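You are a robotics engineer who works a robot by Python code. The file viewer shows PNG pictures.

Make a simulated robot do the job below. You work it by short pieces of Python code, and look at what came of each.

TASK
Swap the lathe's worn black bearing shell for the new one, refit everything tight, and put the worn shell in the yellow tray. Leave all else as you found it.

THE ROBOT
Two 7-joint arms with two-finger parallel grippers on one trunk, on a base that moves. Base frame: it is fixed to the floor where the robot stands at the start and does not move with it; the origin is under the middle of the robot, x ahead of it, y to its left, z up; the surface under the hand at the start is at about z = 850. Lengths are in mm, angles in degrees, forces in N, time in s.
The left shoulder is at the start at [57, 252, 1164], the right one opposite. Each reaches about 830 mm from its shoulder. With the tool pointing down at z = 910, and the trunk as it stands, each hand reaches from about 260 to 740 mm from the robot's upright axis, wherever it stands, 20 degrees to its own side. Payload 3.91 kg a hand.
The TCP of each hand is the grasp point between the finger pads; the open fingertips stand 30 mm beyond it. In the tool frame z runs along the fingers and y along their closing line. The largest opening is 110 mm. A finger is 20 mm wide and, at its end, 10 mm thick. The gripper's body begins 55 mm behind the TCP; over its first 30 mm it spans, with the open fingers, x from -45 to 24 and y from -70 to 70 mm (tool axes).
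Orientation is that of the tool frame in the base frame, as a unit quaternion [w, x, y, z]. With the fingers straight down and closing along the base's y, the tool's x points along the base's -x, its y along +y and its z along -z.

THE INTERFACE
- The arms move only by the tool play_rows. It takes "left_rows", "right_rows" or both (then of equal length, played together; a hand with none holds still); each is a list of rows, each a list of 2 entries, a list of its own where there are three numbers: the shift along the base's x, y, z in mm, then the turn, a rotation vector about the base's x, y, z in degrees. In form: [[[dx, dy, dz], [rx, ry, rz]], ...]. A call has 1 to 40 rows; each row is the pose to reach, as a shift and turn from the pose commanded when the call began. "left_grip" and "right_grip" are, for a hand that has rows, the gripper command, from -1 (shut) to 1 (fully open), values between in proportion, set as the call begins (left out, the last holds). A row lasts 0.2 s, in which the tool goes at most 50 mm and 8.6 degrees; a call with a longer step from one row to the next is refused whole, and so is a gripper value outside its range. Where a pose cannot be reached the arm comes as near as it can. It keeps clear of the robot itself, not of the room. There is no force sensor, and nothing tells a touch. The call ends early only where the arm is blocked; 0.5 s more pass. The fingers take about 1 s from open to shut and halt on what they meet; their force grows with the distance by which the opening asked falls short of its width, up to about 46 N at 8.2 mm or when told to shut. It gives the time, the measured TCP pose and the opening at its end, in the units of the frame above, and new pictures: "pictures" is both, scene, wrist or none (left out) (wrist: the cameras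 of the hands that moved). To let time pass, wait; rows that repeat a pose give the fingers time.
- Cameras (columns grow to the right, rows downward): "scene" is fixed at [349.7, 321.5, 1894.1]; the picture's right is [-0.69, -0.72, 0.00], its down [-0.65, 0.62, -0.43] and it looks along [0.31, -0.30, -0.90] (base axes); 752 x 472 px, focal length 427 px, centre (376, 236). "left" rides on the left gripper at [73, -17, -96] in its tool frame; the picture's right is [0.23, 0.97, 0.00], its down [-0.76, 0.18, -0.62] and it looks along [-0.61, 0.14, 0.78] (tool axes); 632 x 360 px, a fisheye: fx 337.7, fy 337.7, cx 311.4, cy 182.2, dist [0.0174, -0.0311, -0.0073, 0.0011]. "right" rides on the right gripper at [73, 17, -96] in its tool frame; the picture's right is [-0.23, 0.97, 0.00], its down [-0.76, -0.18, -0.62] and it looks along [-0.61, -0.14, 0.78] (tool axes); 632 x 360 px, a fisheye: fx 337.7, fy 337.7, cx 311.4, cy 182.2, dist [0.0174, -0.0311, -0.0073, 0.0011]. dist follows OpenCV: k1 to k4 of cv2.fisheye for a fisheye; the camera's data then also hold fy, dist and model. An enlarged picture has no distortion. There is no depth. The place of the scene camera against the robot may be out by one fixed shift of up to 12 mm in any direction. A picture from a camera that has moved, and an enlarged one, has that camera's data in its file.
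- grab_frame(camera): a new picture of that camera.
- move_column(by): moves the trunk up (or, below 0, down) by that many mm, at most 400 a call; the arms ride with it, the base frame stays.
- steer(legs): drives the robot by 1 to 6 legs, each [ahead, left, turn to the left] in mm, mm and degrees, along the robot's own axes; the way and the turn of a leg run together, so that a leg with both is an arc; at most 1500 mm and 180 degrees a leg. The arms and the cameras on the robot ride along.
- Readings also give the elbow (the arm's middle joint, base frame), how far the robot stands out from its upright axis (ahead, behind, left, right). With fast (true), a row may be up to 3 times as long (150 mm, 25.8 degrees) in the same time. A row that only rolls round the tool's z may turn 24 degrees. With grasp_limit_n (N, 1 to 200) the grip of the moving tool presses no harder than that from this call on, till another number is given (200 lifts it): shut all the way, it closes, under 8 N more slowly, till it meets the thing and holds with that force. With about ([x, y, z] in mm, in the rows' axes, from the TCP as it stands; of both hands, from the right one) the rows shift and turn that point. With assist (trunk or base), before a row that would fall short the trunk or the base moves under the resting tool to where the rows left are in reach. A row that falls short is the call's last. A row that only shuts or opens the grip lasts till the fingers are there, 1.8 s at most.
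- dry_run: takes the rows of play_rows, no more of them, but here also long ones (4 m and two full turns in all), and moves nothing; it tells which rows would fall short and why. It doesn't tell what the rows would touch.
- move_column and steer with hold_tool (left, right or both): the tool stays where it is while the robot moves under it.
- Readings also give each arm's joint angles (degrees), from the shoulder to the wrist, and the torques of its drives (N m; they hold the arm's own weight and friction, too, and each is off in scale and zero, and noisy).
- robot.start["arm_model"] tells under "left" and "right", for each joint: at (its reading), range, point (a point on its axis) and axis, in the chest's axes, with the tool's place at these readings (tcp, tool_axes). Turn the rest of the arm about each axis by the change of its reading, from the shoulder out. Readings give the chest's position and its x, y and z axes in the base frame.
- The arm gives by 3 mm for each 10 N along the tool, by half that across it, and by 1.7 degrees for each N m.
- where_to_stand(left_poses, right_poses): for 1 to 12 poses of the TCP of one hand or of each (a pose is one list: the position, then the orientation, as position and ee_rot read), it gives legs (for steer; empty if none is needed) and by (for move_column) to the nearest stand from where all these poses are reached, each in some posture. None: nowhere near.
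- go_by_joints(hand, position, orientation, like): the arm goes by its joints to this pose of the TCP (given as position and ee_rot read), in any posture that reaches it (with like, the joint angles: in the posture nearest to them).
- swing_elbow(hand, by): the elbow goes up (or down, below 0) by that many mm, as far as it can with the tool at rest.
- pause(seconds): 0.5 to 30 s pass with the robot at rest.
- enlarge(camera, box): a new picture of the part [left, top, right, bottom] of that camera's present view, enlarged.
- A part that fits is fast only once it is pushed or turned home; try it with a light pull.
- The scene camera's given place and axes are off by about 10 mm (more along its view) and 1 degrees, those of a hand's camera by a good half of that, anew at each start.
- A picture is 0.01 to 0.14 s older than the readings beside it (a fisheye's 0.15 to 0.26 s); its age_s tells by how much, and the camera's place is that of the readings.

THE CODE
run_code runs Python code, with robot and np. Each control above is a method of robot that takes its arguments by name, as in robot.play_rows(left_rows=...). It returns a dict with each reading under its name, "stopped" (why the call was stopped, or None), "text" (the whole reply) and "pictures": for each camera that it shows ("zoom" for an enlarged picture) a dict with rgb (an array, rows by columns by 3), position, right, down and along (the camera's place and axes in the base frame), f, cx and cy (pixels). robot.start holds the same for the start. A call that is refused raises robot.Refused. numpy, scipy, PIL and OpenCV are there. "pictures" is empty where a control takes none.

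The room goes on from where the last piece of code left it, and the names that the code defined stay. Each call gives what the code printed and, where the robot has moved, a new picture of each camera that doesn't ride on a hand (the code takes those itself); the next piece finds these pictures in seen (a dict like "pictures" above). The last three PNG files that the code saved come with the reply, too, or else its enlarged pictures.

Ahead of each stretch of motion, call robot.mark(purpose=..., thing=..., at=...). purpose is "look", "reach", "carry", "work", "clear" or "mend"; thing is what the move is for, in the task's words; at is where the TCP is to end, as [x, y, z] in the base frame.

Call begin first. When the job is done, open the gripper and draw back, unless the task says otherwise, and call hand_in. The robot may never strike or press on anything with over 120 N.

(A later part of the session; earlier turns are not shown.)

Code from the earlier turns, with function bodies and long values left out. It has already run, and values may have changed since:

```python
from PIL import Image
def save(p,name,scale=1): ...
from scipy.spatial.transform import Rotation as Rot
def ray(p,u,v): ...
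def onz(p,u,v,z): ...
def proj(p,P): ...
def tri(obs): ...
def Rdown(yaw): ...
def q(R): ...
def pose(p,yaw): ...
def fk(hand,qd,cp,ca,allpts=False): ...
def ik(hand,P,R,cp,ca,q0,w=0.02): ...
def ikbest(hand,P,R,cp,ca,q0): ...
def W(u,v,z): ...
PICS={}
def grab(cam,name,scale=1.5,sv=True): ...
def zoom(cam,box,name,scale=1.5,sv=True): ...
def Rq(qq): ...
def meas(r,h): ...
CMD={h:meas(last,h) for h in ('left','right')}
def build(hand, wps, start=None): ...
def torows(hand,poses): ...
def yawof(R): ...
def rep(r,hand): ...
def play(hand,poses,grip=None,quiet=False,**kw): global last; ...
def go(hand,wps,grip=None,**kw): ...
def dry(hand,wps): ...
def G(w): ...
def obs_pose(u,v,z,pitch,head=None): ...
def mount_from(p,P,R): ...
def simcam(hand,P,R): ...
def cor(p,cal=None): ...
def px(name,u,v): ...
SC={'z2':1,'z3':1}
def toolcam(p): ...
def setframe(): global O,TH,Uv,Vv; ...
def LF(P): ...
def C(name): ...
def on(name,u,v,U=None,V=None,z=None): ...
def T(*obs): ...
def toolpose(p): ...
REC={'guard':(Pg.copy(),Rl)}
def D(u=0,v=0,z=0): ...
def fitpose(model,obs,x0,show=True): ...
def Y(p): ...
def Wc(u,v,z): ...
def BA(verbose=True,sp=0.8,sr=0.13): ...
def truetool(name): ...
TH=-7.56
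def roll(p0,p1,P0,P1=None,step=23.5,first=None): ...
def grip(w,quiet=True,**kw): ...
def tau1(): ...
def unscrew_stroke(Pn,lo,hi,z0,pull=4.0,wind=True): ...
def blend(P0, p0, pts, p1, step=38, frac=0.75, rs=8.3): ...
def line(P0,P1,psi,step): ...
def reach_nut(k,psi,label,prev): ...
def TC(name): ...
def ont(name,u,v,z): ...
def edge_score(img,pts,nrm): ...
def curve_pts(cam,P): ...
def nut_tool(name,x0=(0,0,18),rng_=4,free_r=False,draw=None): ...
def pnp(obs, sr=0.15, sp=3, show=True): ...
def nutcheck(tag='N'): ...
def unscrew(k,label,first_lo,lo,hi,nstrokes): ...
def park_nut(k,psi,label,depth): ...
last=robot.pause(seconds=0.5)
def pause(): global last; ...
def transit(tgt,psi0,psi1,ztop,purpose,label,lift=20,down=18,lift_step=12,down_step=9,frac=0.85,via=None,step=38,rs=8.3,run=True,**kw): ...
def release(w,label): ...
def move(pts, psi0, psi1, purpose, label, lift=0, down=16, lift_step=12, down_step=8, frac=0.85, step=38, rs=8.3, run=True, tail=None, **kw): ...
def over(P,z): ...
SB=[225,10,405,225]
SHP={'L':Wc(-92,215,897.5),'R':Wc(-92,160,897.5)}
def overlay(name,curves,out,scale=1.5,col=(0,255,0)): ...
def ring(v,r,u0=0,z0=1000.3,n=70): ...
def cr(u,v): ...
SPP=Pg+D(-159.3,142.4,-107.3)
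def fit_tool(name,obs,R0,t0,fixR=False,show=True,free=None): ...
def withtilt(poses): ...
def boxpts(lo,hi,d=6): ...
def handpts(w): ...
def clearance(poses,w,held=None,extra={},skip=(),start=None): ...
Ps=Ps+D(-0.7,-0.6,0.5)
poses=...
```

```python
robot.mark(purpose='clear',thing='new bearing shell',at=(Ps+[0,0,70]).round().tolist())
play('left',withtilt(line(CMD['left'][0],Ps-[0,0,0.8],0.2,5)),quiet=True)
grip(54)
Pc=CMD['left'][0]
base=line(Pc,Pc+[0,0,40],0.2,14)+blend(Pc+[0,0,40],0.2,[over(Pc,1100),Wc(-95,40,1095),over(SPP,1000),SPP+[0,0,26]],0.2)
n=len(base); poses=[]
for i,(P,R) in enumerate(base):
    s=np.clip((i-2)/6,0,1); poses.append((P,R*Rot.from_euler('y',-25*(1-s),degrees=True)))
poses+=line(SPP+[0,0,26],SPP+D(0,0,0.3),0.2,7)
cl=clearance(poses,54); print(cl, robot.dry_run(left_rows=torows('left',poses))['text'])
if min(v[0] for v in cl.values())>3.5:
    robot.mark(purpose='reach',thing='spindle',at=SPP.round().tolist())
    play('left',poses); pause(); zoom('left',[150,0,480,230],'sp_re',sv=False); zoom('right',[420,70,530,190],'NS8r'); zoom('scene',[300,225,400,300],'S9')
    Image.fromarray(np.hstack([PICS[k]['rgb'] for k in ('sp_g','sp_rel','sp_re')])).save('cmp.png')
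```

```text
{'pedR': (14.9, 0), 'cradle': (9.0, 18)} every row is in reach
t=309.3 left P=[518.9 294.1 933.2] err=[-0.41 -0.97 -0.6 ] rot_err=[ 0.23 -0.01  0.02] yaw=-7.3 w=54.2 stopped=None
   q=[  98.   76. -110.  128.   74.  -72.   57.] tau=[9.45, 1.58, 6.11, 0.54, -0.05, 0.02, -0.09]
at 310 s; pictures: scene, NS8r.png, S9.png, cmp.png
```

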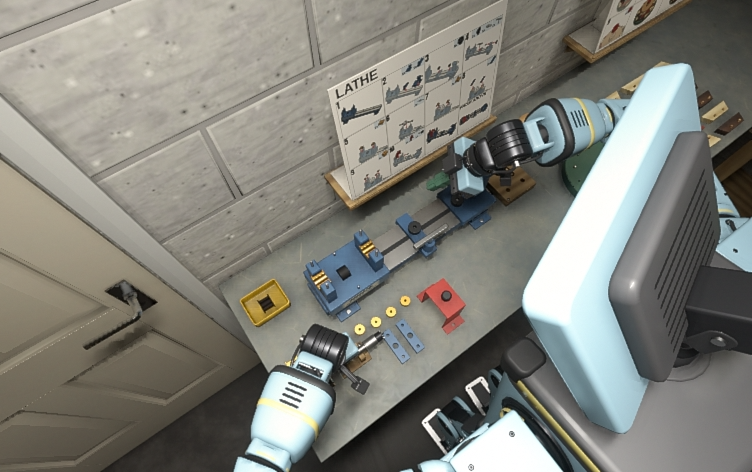

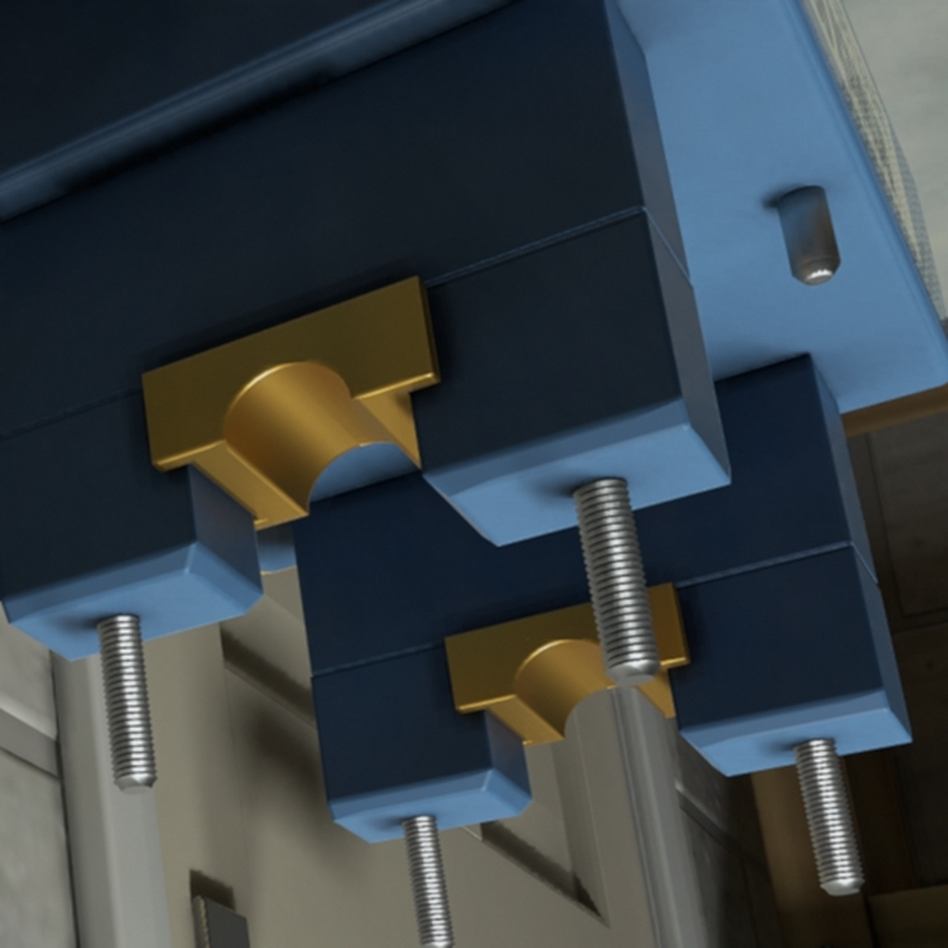

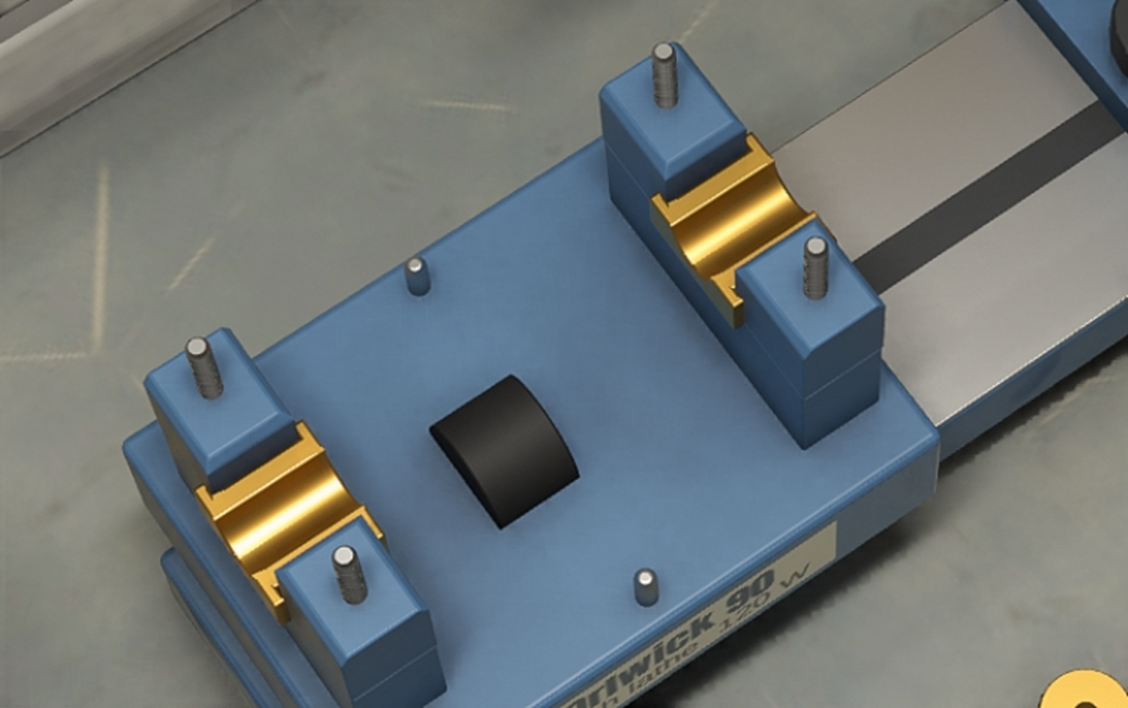

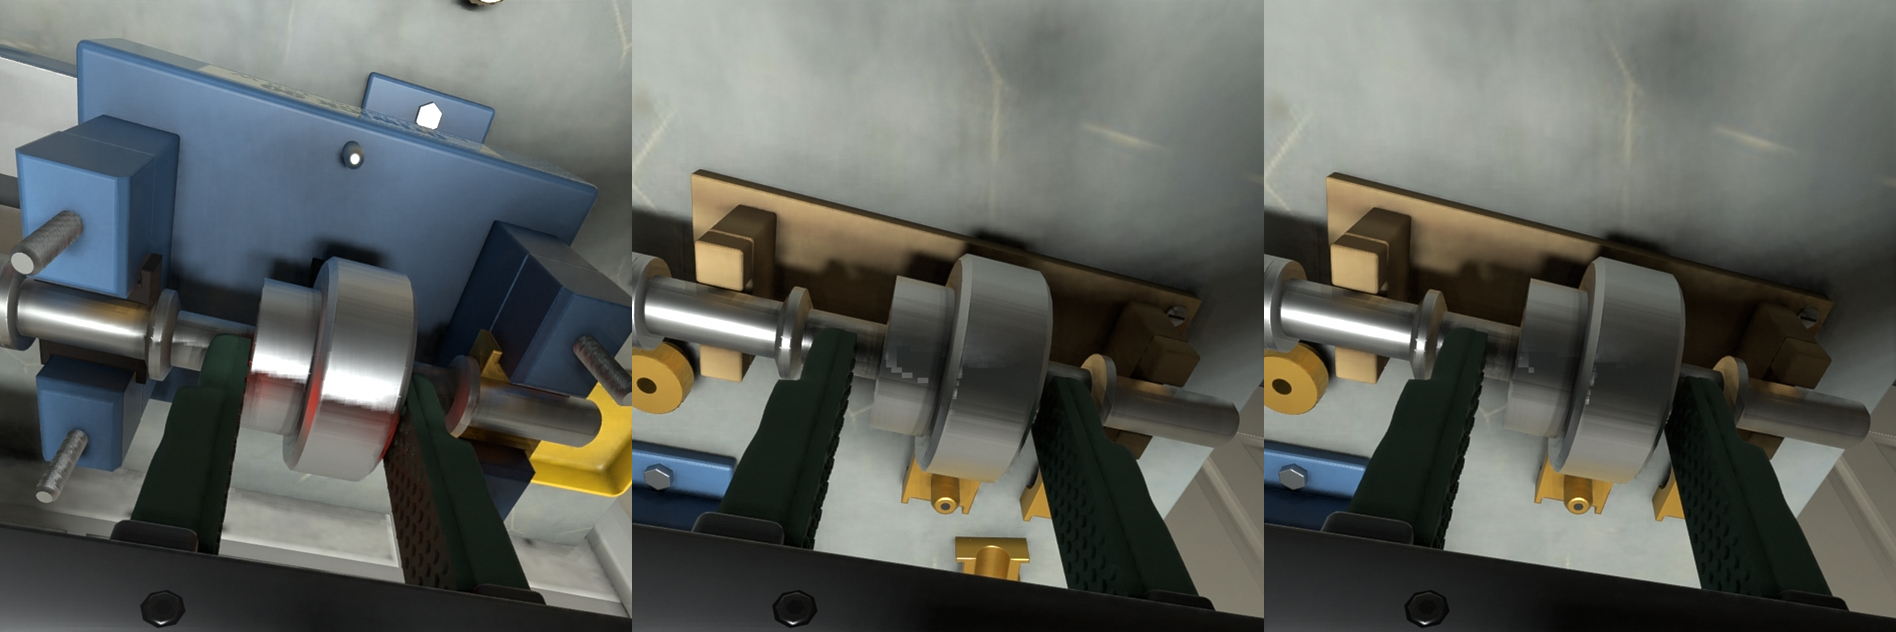

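```python
play('left',[(CMD['left'][0]+D(0,0.4,0),Y(0.2))],grip=-1); pause(); zoom('left',[150,0,480,230],'sp_g2',sv=False)
Pg,psg=REC['sp']
cyl=lambda r,v0,v1: np.array([[r*np.cos(a),v,40.7+r*np.sin(a)] for a in np.linspace(0,6.28,16) for v in np.linspace(v0,v1,max(2,int(abs(v1-v0)/6)))])
heldS=np.vstack([cyl(8,-82,92),cyl(31,-3,21),cyl(22,-21,-3),cyl(12.5,-142,-82)])
Pc=CMD['left'][0]; hov=Pg+[0,0,19]
poses=line(Pc,Pc+[0,0,24],0.2,6)+blend(Pc+[0,0,24],0.2,[over(Pc,1005),Pg+D(-150,115,15),Pg+D(-95,5,74),Pg+[0,0,74],Pg+[0,0,46]],0.3,step=30)+line(Pg+[0,0,46],hov,0.3,9)
cl=clearance(poses,40,heldS,skip=('cradle','pedL','pedR'),extra={f'horn{i}{j}':([14.5 if i>0 else -43,53 if j>0 else -77,986],[43 if i>0 else -14.5,77 if j>0 else -53,1013]) for i in(-1,1) for j in (-1,1)}); print(len(poses),cl, robot.dry_run(left_rows=torows('left',poses))['text'])
if 38<last['left_grip_width']<44 and min(v[0] for v in cl.values())>3.5:
    robot.mark(purpose='carry',thing='spindle',at=Pg.round().tolist())
    play('left',poses); pause(); zoom('left',[150,0,480,230],'sp_h'); zoom('right',[420,70,530,190],'sp_hr')
    Image.fromarray(np.hstack([PICS[k]['rgb'] for k in ('sp_g','sp_g2','sp_h')])).save('cmp.png')
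```

```text
t=310.8 left P=[518.9 294.3 933.3] err=[-0.47 -1.17 -0.5 ] rot_err=[0.24 0.1  0.02] yaw=-7.3 w=39.7 stopped=None
   q=[  98.   76. -110.  128.   74.  -72.   57.] tau=[9.68, 0.47, 5.82, 1.2, -0.2, -0.22, 0.1]
21 {'rest': (4.9, 20), 'studn2': (19.2, 18), 'studn4': (19.9, 18), 'horn-1-1': (5.8, 20), 'horn-11': (7.1, 20), 'horn1-1': (6.3, 20), 'horn11': (8.7, 20)} every row is in reach
t=316.0 left P=[ 660.8  133.4 1059.8] err=[2.31 0.45 0.  ] rot_err=[0.35 0.09 0.04] yaw=-7.2 w=39.7 stopped=None
   q=[ 111.   41. -101.   99.   96.  -84.   59.] tau=[23.11, 0.4, 10.82, -1.92, 0.09, 0.02, -0.03]
at 316 s; pictures: scene, sp_h.png, sp_hr.png, cmp.png
```

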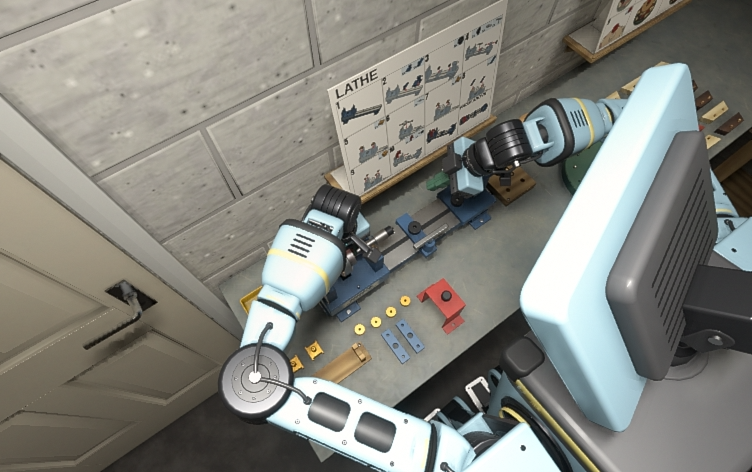

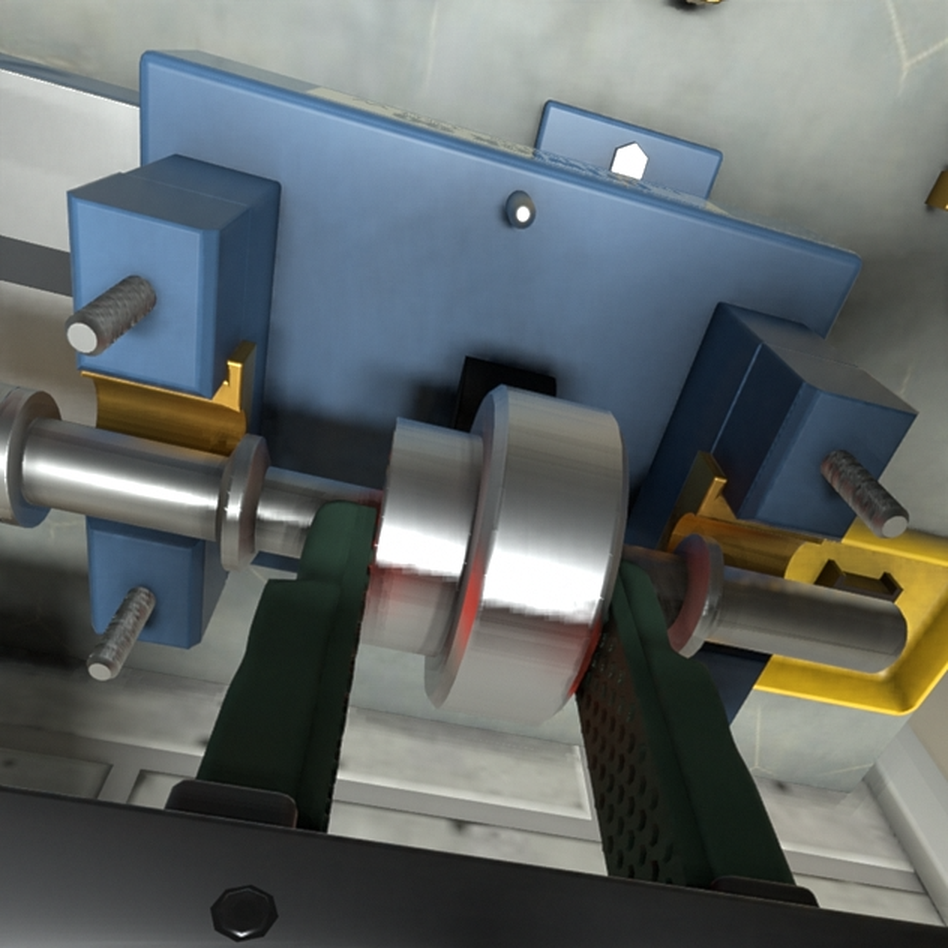

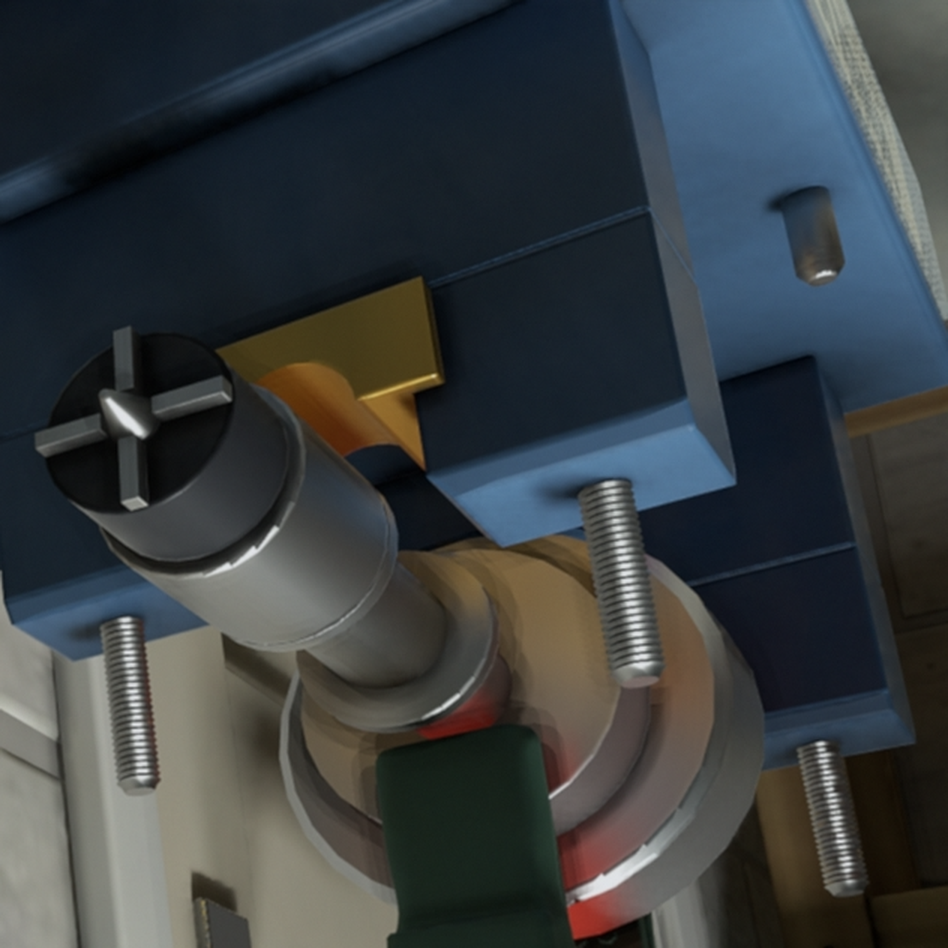

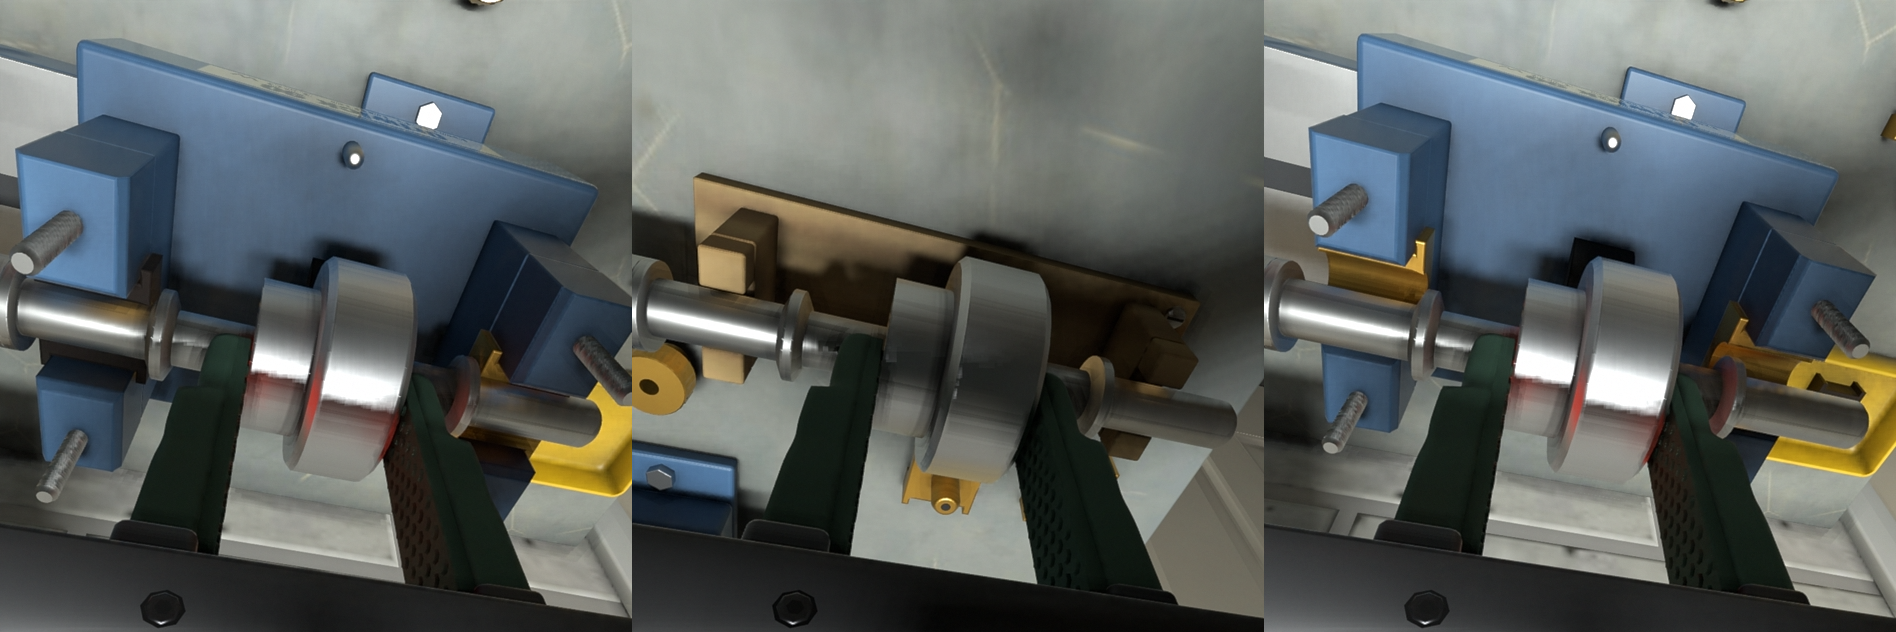

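```python
pnp([('sp_h',(-31,-65,1040.4),82,337),('sp_h',(31,-65,1040.4),100,672),('sp_h',(-31,65,1040.4),895,526),('sp_h',(-51.1,0.2,963.5),523,213),('sp_h',(-42.4,-76.7,951),176,156),('sp_h',(-42.4,-53.3,951),281,183),('sp_h',(-42.4,53.3,951),722,302),('sp_h',(-59.8,40.1,861.7),630,162)])
P,R=truetool('sp_h'); print('now',LF(P),yawof(R)-TH,R.as_matrix()[:2,2]*57.3,'spindle centre',LF(P+R.apply([0,0,40.7])))
SC['sp_g']=1
pnp([('sp_g',(-31,-65,1040.4),22,263),('sp_g',(31,-65,1040.4),44,496),('sp_g',(-51.1,0.2,963.5),354.5,158),('sp_g',(-42.4,-76.7,951),105,115),('sp_g',(-42.4,-53.3,951),180,135),('sp_g',(-42.4,53.3,951),498,220),('sp_g',(-59.8,40.1,861.7),428.5,116)])
P,R=truetool('sp_g'); print('then',LF(P),yawof(R)-TH,R.as_matrix()[:2,2]*57.3,'spindle centre',LF(P+R.apply([0,0,40.7])))
```

```text
res [ 0.   0.   0.2 -0.5  0.6 -0.2  1.   0.1 -1.6 -0.5 -0.2  0.7 -1.6  0.1
  0.6  1.1] e [-0.49  1.32 -0.44 -0.16 -0.09  0.  ]
now [   0.39    0.9  1060.55] 0.09021916735650581 [-0.11  0.24] spindle centre [   0.29    1.05 1019.85]
res [ 0.2 -0.8  0.6  0.4  1.7 -0.1 -3.2 -0.2 -0.4  0.5 -2.1  0.1  1.6  0.8] e [ 0.4   0.7  -1.19 -0.11 -0.09  0.01]
then [  -1.18    0.15 1041.64] 0.1798419888923668 [0.13 0.03] spindle centre [  -1.09    0.18 1000.94]
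at 316 s; pictures: none, as the robot has not moved
```

```python
Pf=Pg+D(-1.1,-0.8,0)
robot.mark(purpose='carry',thing='spindle',at=Pf.round().tolist())
play('left',line(CMD['left'][0],Pf+[0,0,14],0.3,2.6)+line(Pf+[0,0,14],Pf-[0,0,3],0.3,3.4))
pause(); zoom('left',[150,0,480,230],'sp_in',sv=False); zoom('right',[405,60,555,215],'sp_inr')
Image.fromarray(np.hstack([PICS[k]['rgb'] for k in ('sp_g','sp_in')])).save('cmp.png')
```

```text
t=318.1 left P=[ 658.3  132.6 1039.5] err=[1.  0.3 1.7] rot_err=[ 0.11 -0.12  0.04] yaw=-7.2 w=39.7 stopped=None
   q=[ 109.   41. -101.   99.   94.  -82.   59.] tau=[18.83, 1.05, 7.86, -0.78, -0.14, -0.3, -0.04]
at 319 s; pictures: scene, sp_inr.png, cmp.png
```

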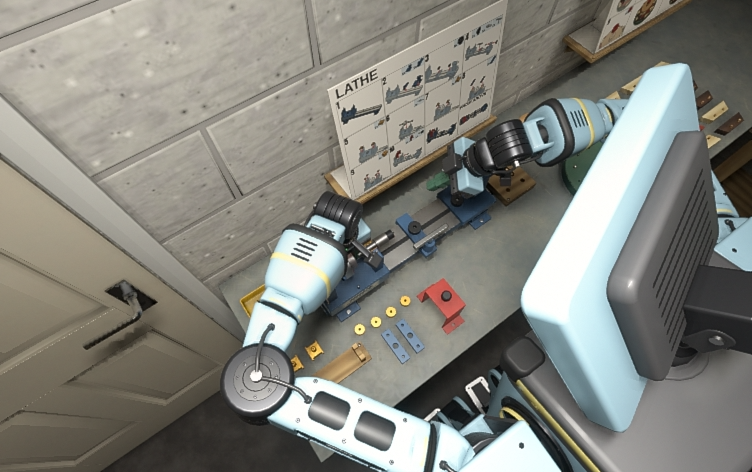

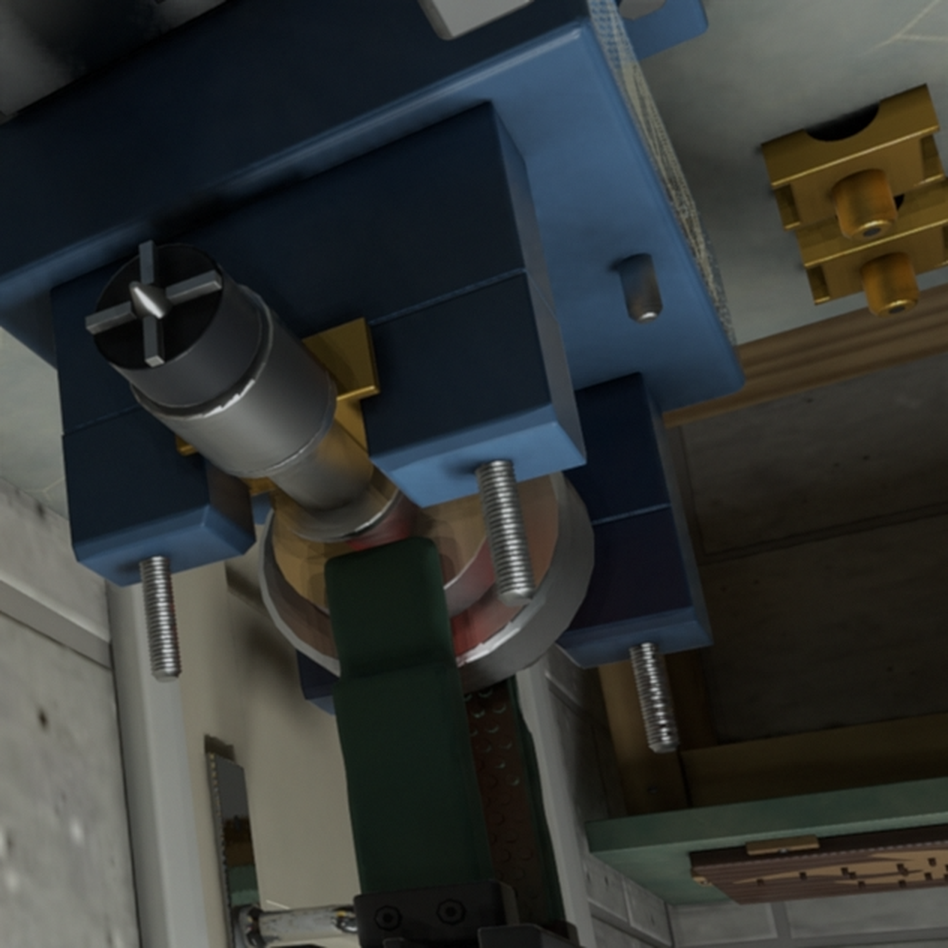

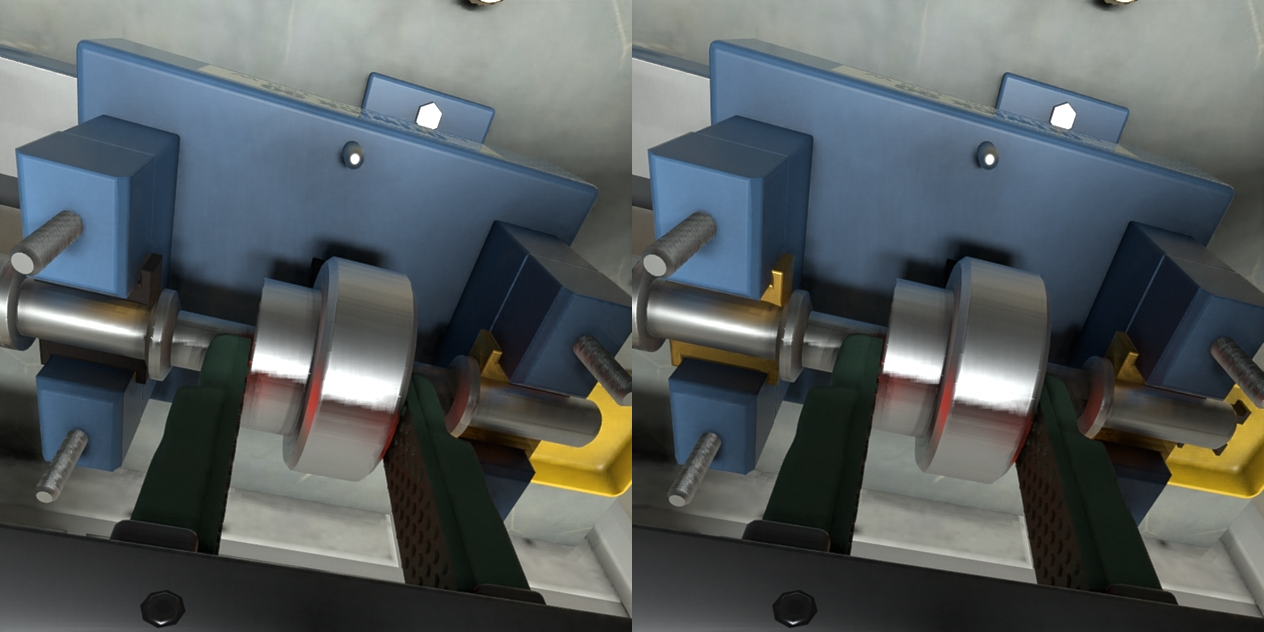

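```python
robot.mark(purpose='clear',thing='spindle',at=(Pf+[0,0,30]).round().tolist())
play('left',[(Pf-[0,0,1.5],Y(0.3))],grip=G(54),quiet=True)
print(last['left_grip_width'])
Pc=CMD['left'][0]
def move2(pts,psi0,psi1,purpose,label,w,held=None,minc=3.5,skip=(),extra={},lift=0,down=16,lift_step=12,down_step=8,frac=0.85,step=38,rs=8.3,grip_after_lift=None,**kw):
    Pc=CMD['left'][0]; tgt=np.array(pts[-1],float)
    p1=line(Pc,Pc+[0,0,lift],psi0,lift_step) if lift else []
    p2=blend(Pc+[0,0,lift],psi0,list(pts[:-1])+[tgt+[0,0,down]],psi1,frac=frac,step=step,rs=rs)
    p3=line(tgt+[0,0,down],tgt,psi1,down_step) if down else []
    cl=clearance(p2,w,held,extra,skip,start=(p1[-1] if p1 else None))
    t=robot.dry_run(left_rows=torows('left',p1+p2+p3))['text']
    if 'short' in t or (cl and min(v[0] for v in cl.values())<minc): print('NOT RUN',cl,t); return False
    robot.mark(purpose=purpose,thing=label,at=tgt.round().tolist())
    play('left',p1+p2+p3,**kw); return not last['stopped']
PUL={'pulley':([-31,-21,969],[31,21,1031.5])}
move2([over(Pc,1095),Wc(-80,125,1085),over(SHP['R'],975),SHP['R']+[0,0,0.5]],0.3,0,'reach','right upper shell',54,lift=28,down=22,extra=PUL)
pause(); zoom('left',SB,'shR_re',sv=False)
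Image.fromarray(np.hstack([PICS[k]['rgb'] for k in ('shR_g','shR_rel','shR_re')])).save('cmp.png')
```

```text
54.6
t=323.8 left P=[589.  303.4 898.6] err=[0.3  0.09 0.8 ] rot_err=[ 0.11 -0.01  0.34] yaw=-7.2 w=54.6 stopped=None
   q=[  96.   68. -111.  112.   78.  -67.   49.] tau=[12.13, 1.46, 6.3, 0.34, -0.07, 0.11, -0.02]
at 324 s; pictures: scene, cmp.png
```

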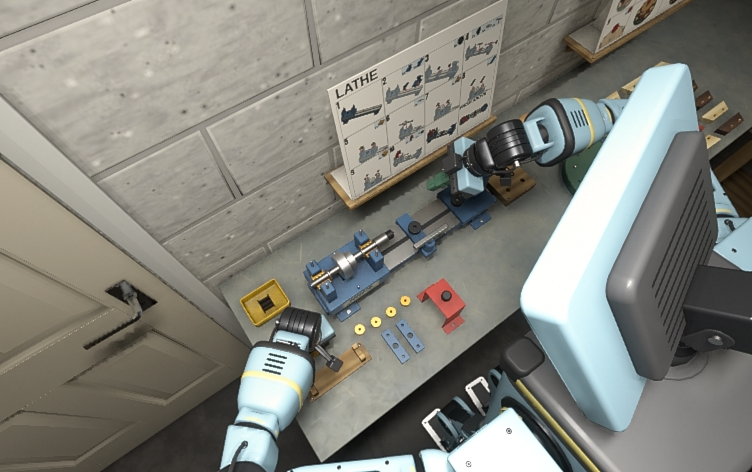

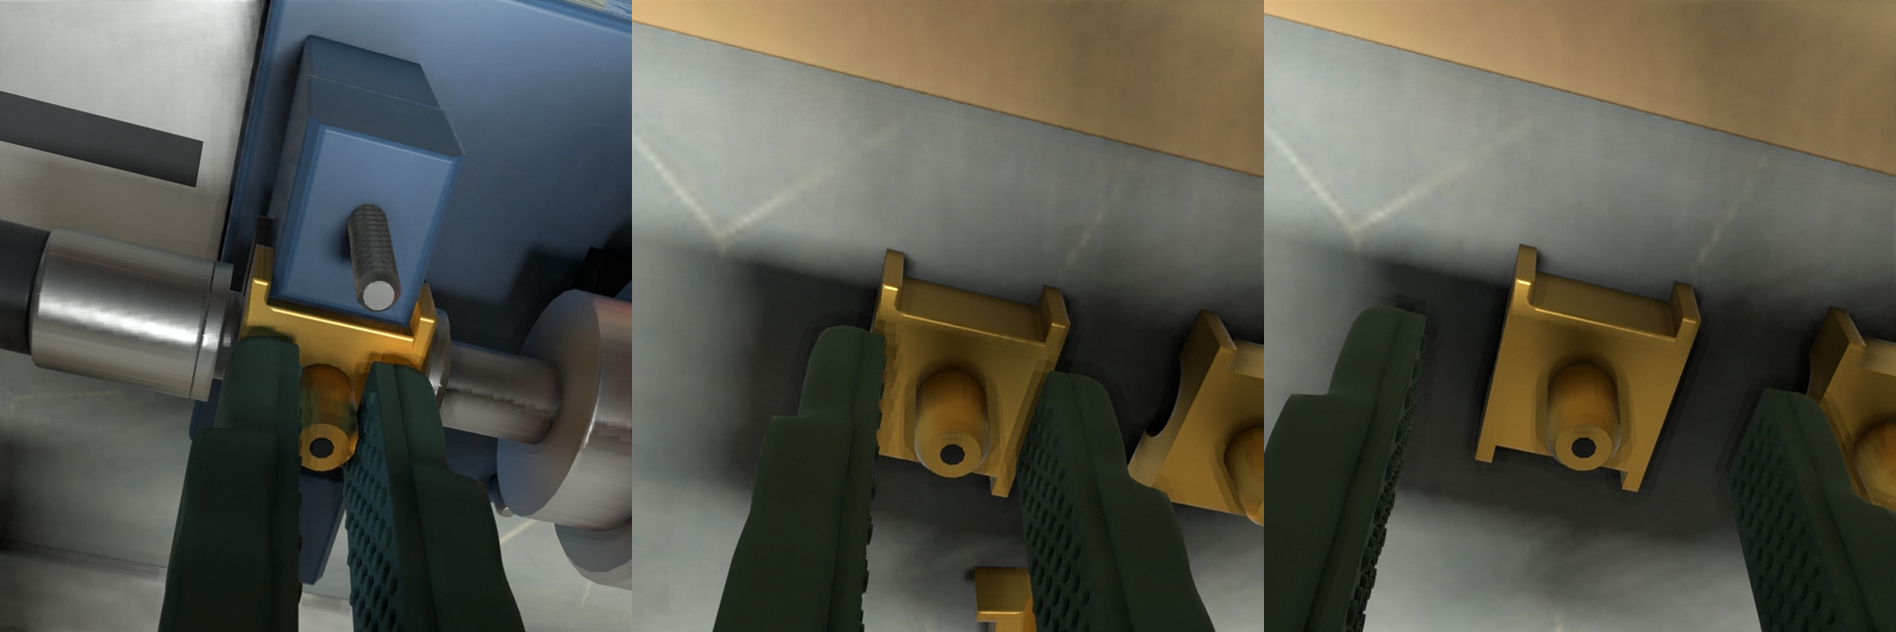

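```python
play('left',[CMD['left']],grip=-1); pause(); zoom('left',SB,'shR_g2',sv=False)
heldU=boxpts([-18,-15.3,33],[18,15.3,47.6],5)
Pg,psg=REC['shR']; Pf=Pg+D(-0.3,-0.4,0)
if 7<last['left_grip_width']<13:
    move2([over(SHP['R'],975),Wc(-88,125,1085),Wc(-45,10,1112),over(Pf,1112),Pf+[0,0,17]],0,psg,'carry','right upper shell',11,held=heldU,lift=14,lift_step=7,down=28,down_step=8,extra=PUL)
    pause(); zoom('left',SB,'shR_h'); zoom('right',[420,70,530,190],'shR_hr')
    Image.fromarray(np.hstack([PICS[k]['rgb'] for k in ('shR_g','shR_g2','shR_h')])).save('cmp.png')
```

```text
t=325.0 left P=[588.9 303.5 898.6] err=[0.2  0.19 0.8 ] rot_err=[ 0.11 -0.01  0.34] yaw=-7.2 w=10.8 stopped=None
   q=[  96.   68. -111.  112.   78.  -67.   49.] tau=[12.35, 1.32, 6.83, 0.41, -0.02, -0.09, -0.06]
t=329.7 left P=[ 647.5   69.5 1063.5] err=[-1.72  1.09 -1.3 ] rot_err=[ 0.11 -0.01  0.14] yaw=-7.2 w=10.8 stopped=None
   q=[110.  32. -99.  96.  96. -85.  65.] tau=[19.64, 0.06, 7.84, -1.22, -0.06, 0.06, 0.0]
at 330 s; pictures: scene, shR_h.png, shR_hr.png, cmp.png
```

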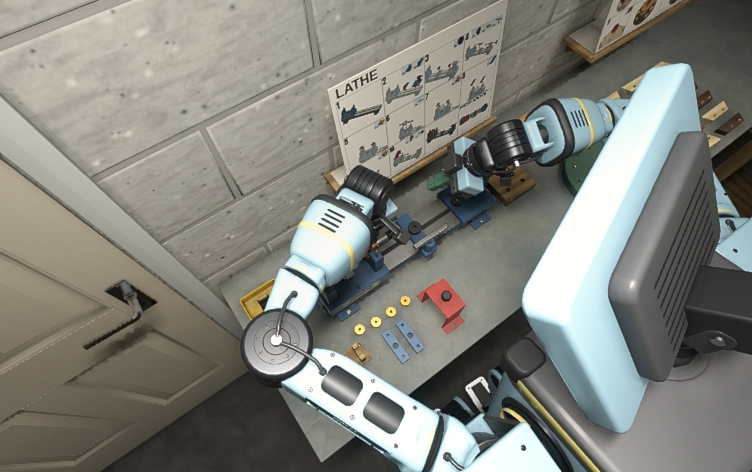

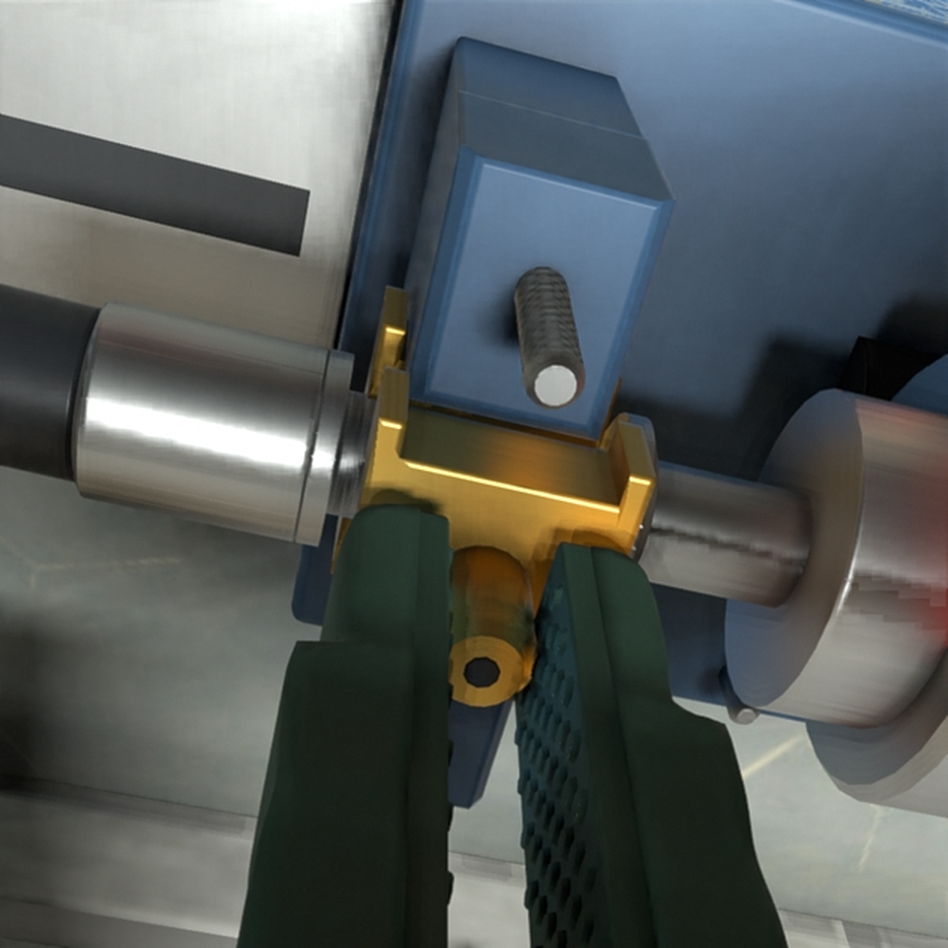

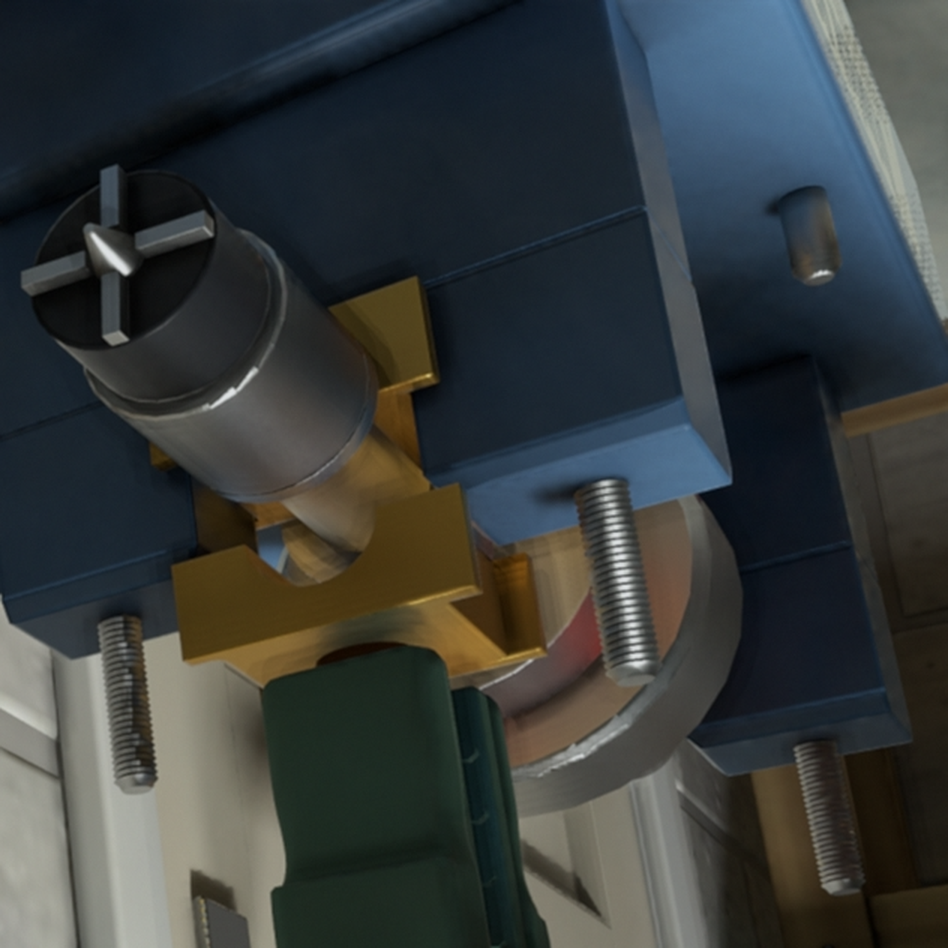

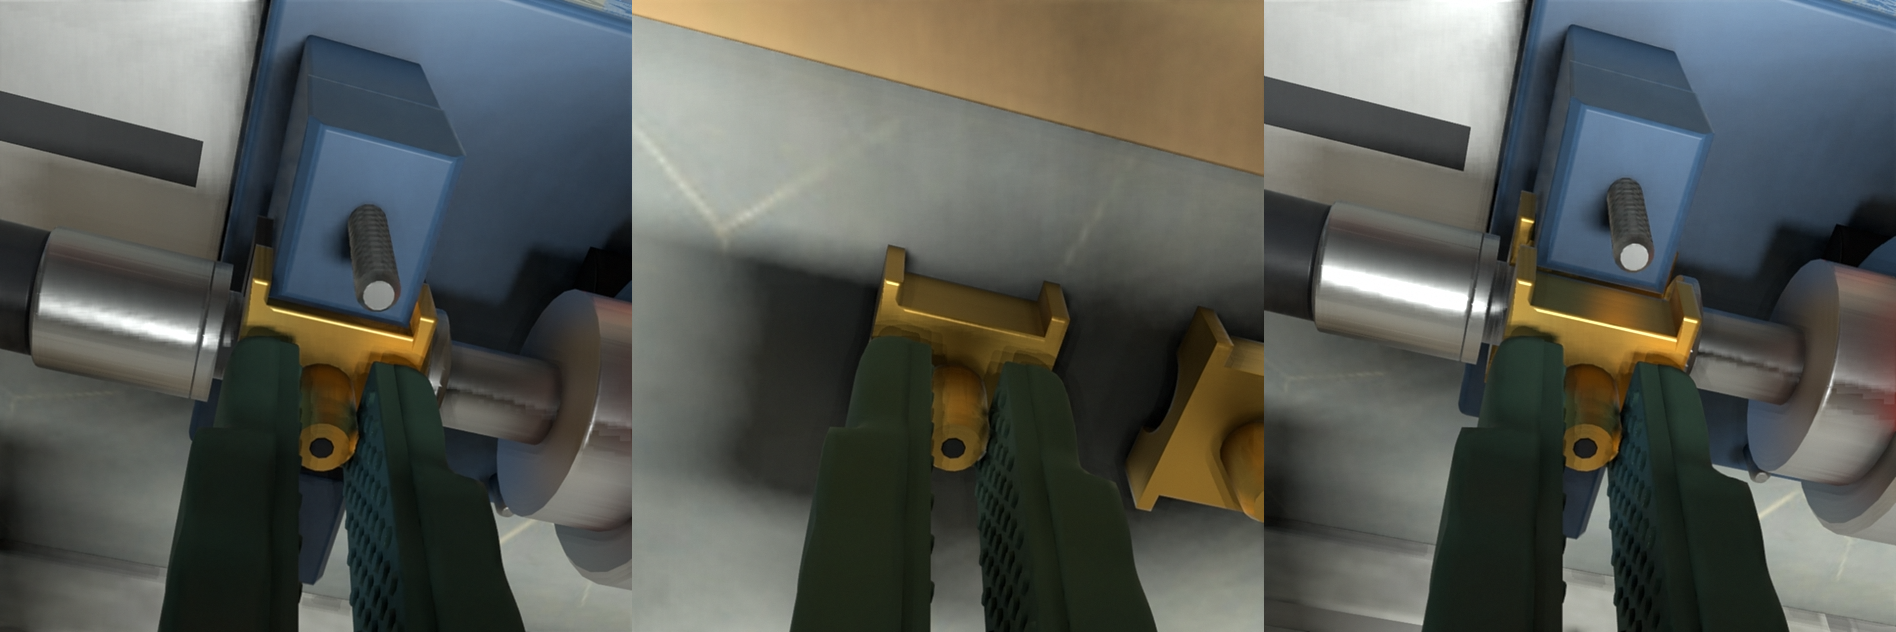

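```python
RL=[((-31,-65,1040.4),634,679),((31,-65,1040.4),136,789),((-31,65,1040.4),843,888),((-51.1,0.2,963.5),819,277)]
pnp([('shR_hr',)+o for o in RL],show=False)
print('upper',[on('shR_hr',u,v,V=-80.2) for u,v in [(458,483),(172,566),(185,664),(480,592)]],'lower',[on('shR_hr',u,v,V=-80.2) for u,v in [(417,276),(438,381)]])
pnp([('shR_h',(-31,-65,1040.4),556,384),('shR_h',(-42.4,-76.7,951),461,37),('shR_h',(-42.4,-53.3,951),615,76),('shR_h',(51.1,0,963.5),745,716),('shR_h',(-42.4,-76.7,986),457,91),('shR_h',(-42.4,-53.3,986),641,135)])
P,R=truetool('shR_h'); print('now',LF(P),yawof(R)-TH,R.as_matrix()[:2,2]*57.3)
print([on('shR_h',u,v,z=1031.3) for u,v in [(378,421),(655,479)]],on('shR_h',482,672,z=1047.3))
```

```text
upper [array([ -19.12,  -80.2 , 1015.42]), array([  16.71,  -80.2 , 1015.33]), array([  16.54,  -80.2 , 1029.7 ]), array([ -19.57,  -80.2 , 1030.26])] lower [array([-18.32, -80.2 , 985.76]), array([ -18.76,  -80.2 , 1001.07])]
res [-1.1 -1.1 -3.4 -1.6  0.6  0.9  0.4 -0.1  0.4  0.1  2.2  3.2] e [ 0.66  0.6  -0.68 -0.1   0.09  0.1 ]
now [  -2.05  -64.61 1063.95] 0.07979723213987189 [0.01 0.24]
[array([ -19.4 ,  -79.95, 1031.3 ]), array([ -19.76,  -50.08, 1031.3 ])] [  -2.1   -64.92 1047.3 ]
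at 330 s; pictures: none, as the robot has not moved
```

```python
Pf=Pf+D(0.9,0,0)
robot.mark(purpose='carry',thing='right upper shell',at=Pf.round().tolist())
play('left',line(CMD['left'][0],Pf+[0,0,12],psg,2.6)+line(Pf+[0,0,12],Pf-[0,0,4],psg,3.3))
pause(); zoom('left',SB,'shR_in',sv=False); zoom('right',[405,60,555,215],'shR_inr')
Image.fromarray(np.hstack([PICS[k]['rgb'] for k in ('shR_g','shR_in')])).save('cmp.png')
```

```text
t=331.8 left P=[ 649.    68.2 1048.9] err=[-1.11 -0.09  5.1 ] rot_err=[ 0.11 -0.12  0.14] yaw=-7.2 w=10.8 stopped=None
   q=[ 109.   32. -101.   96.   95.  -82.   65.] tau=[14.84, -1.21, 5.39, -1.35, -0.23, 0.45, -0.12]
at 333 s; pictures: scene, shR_inr.png, cmp.png
```

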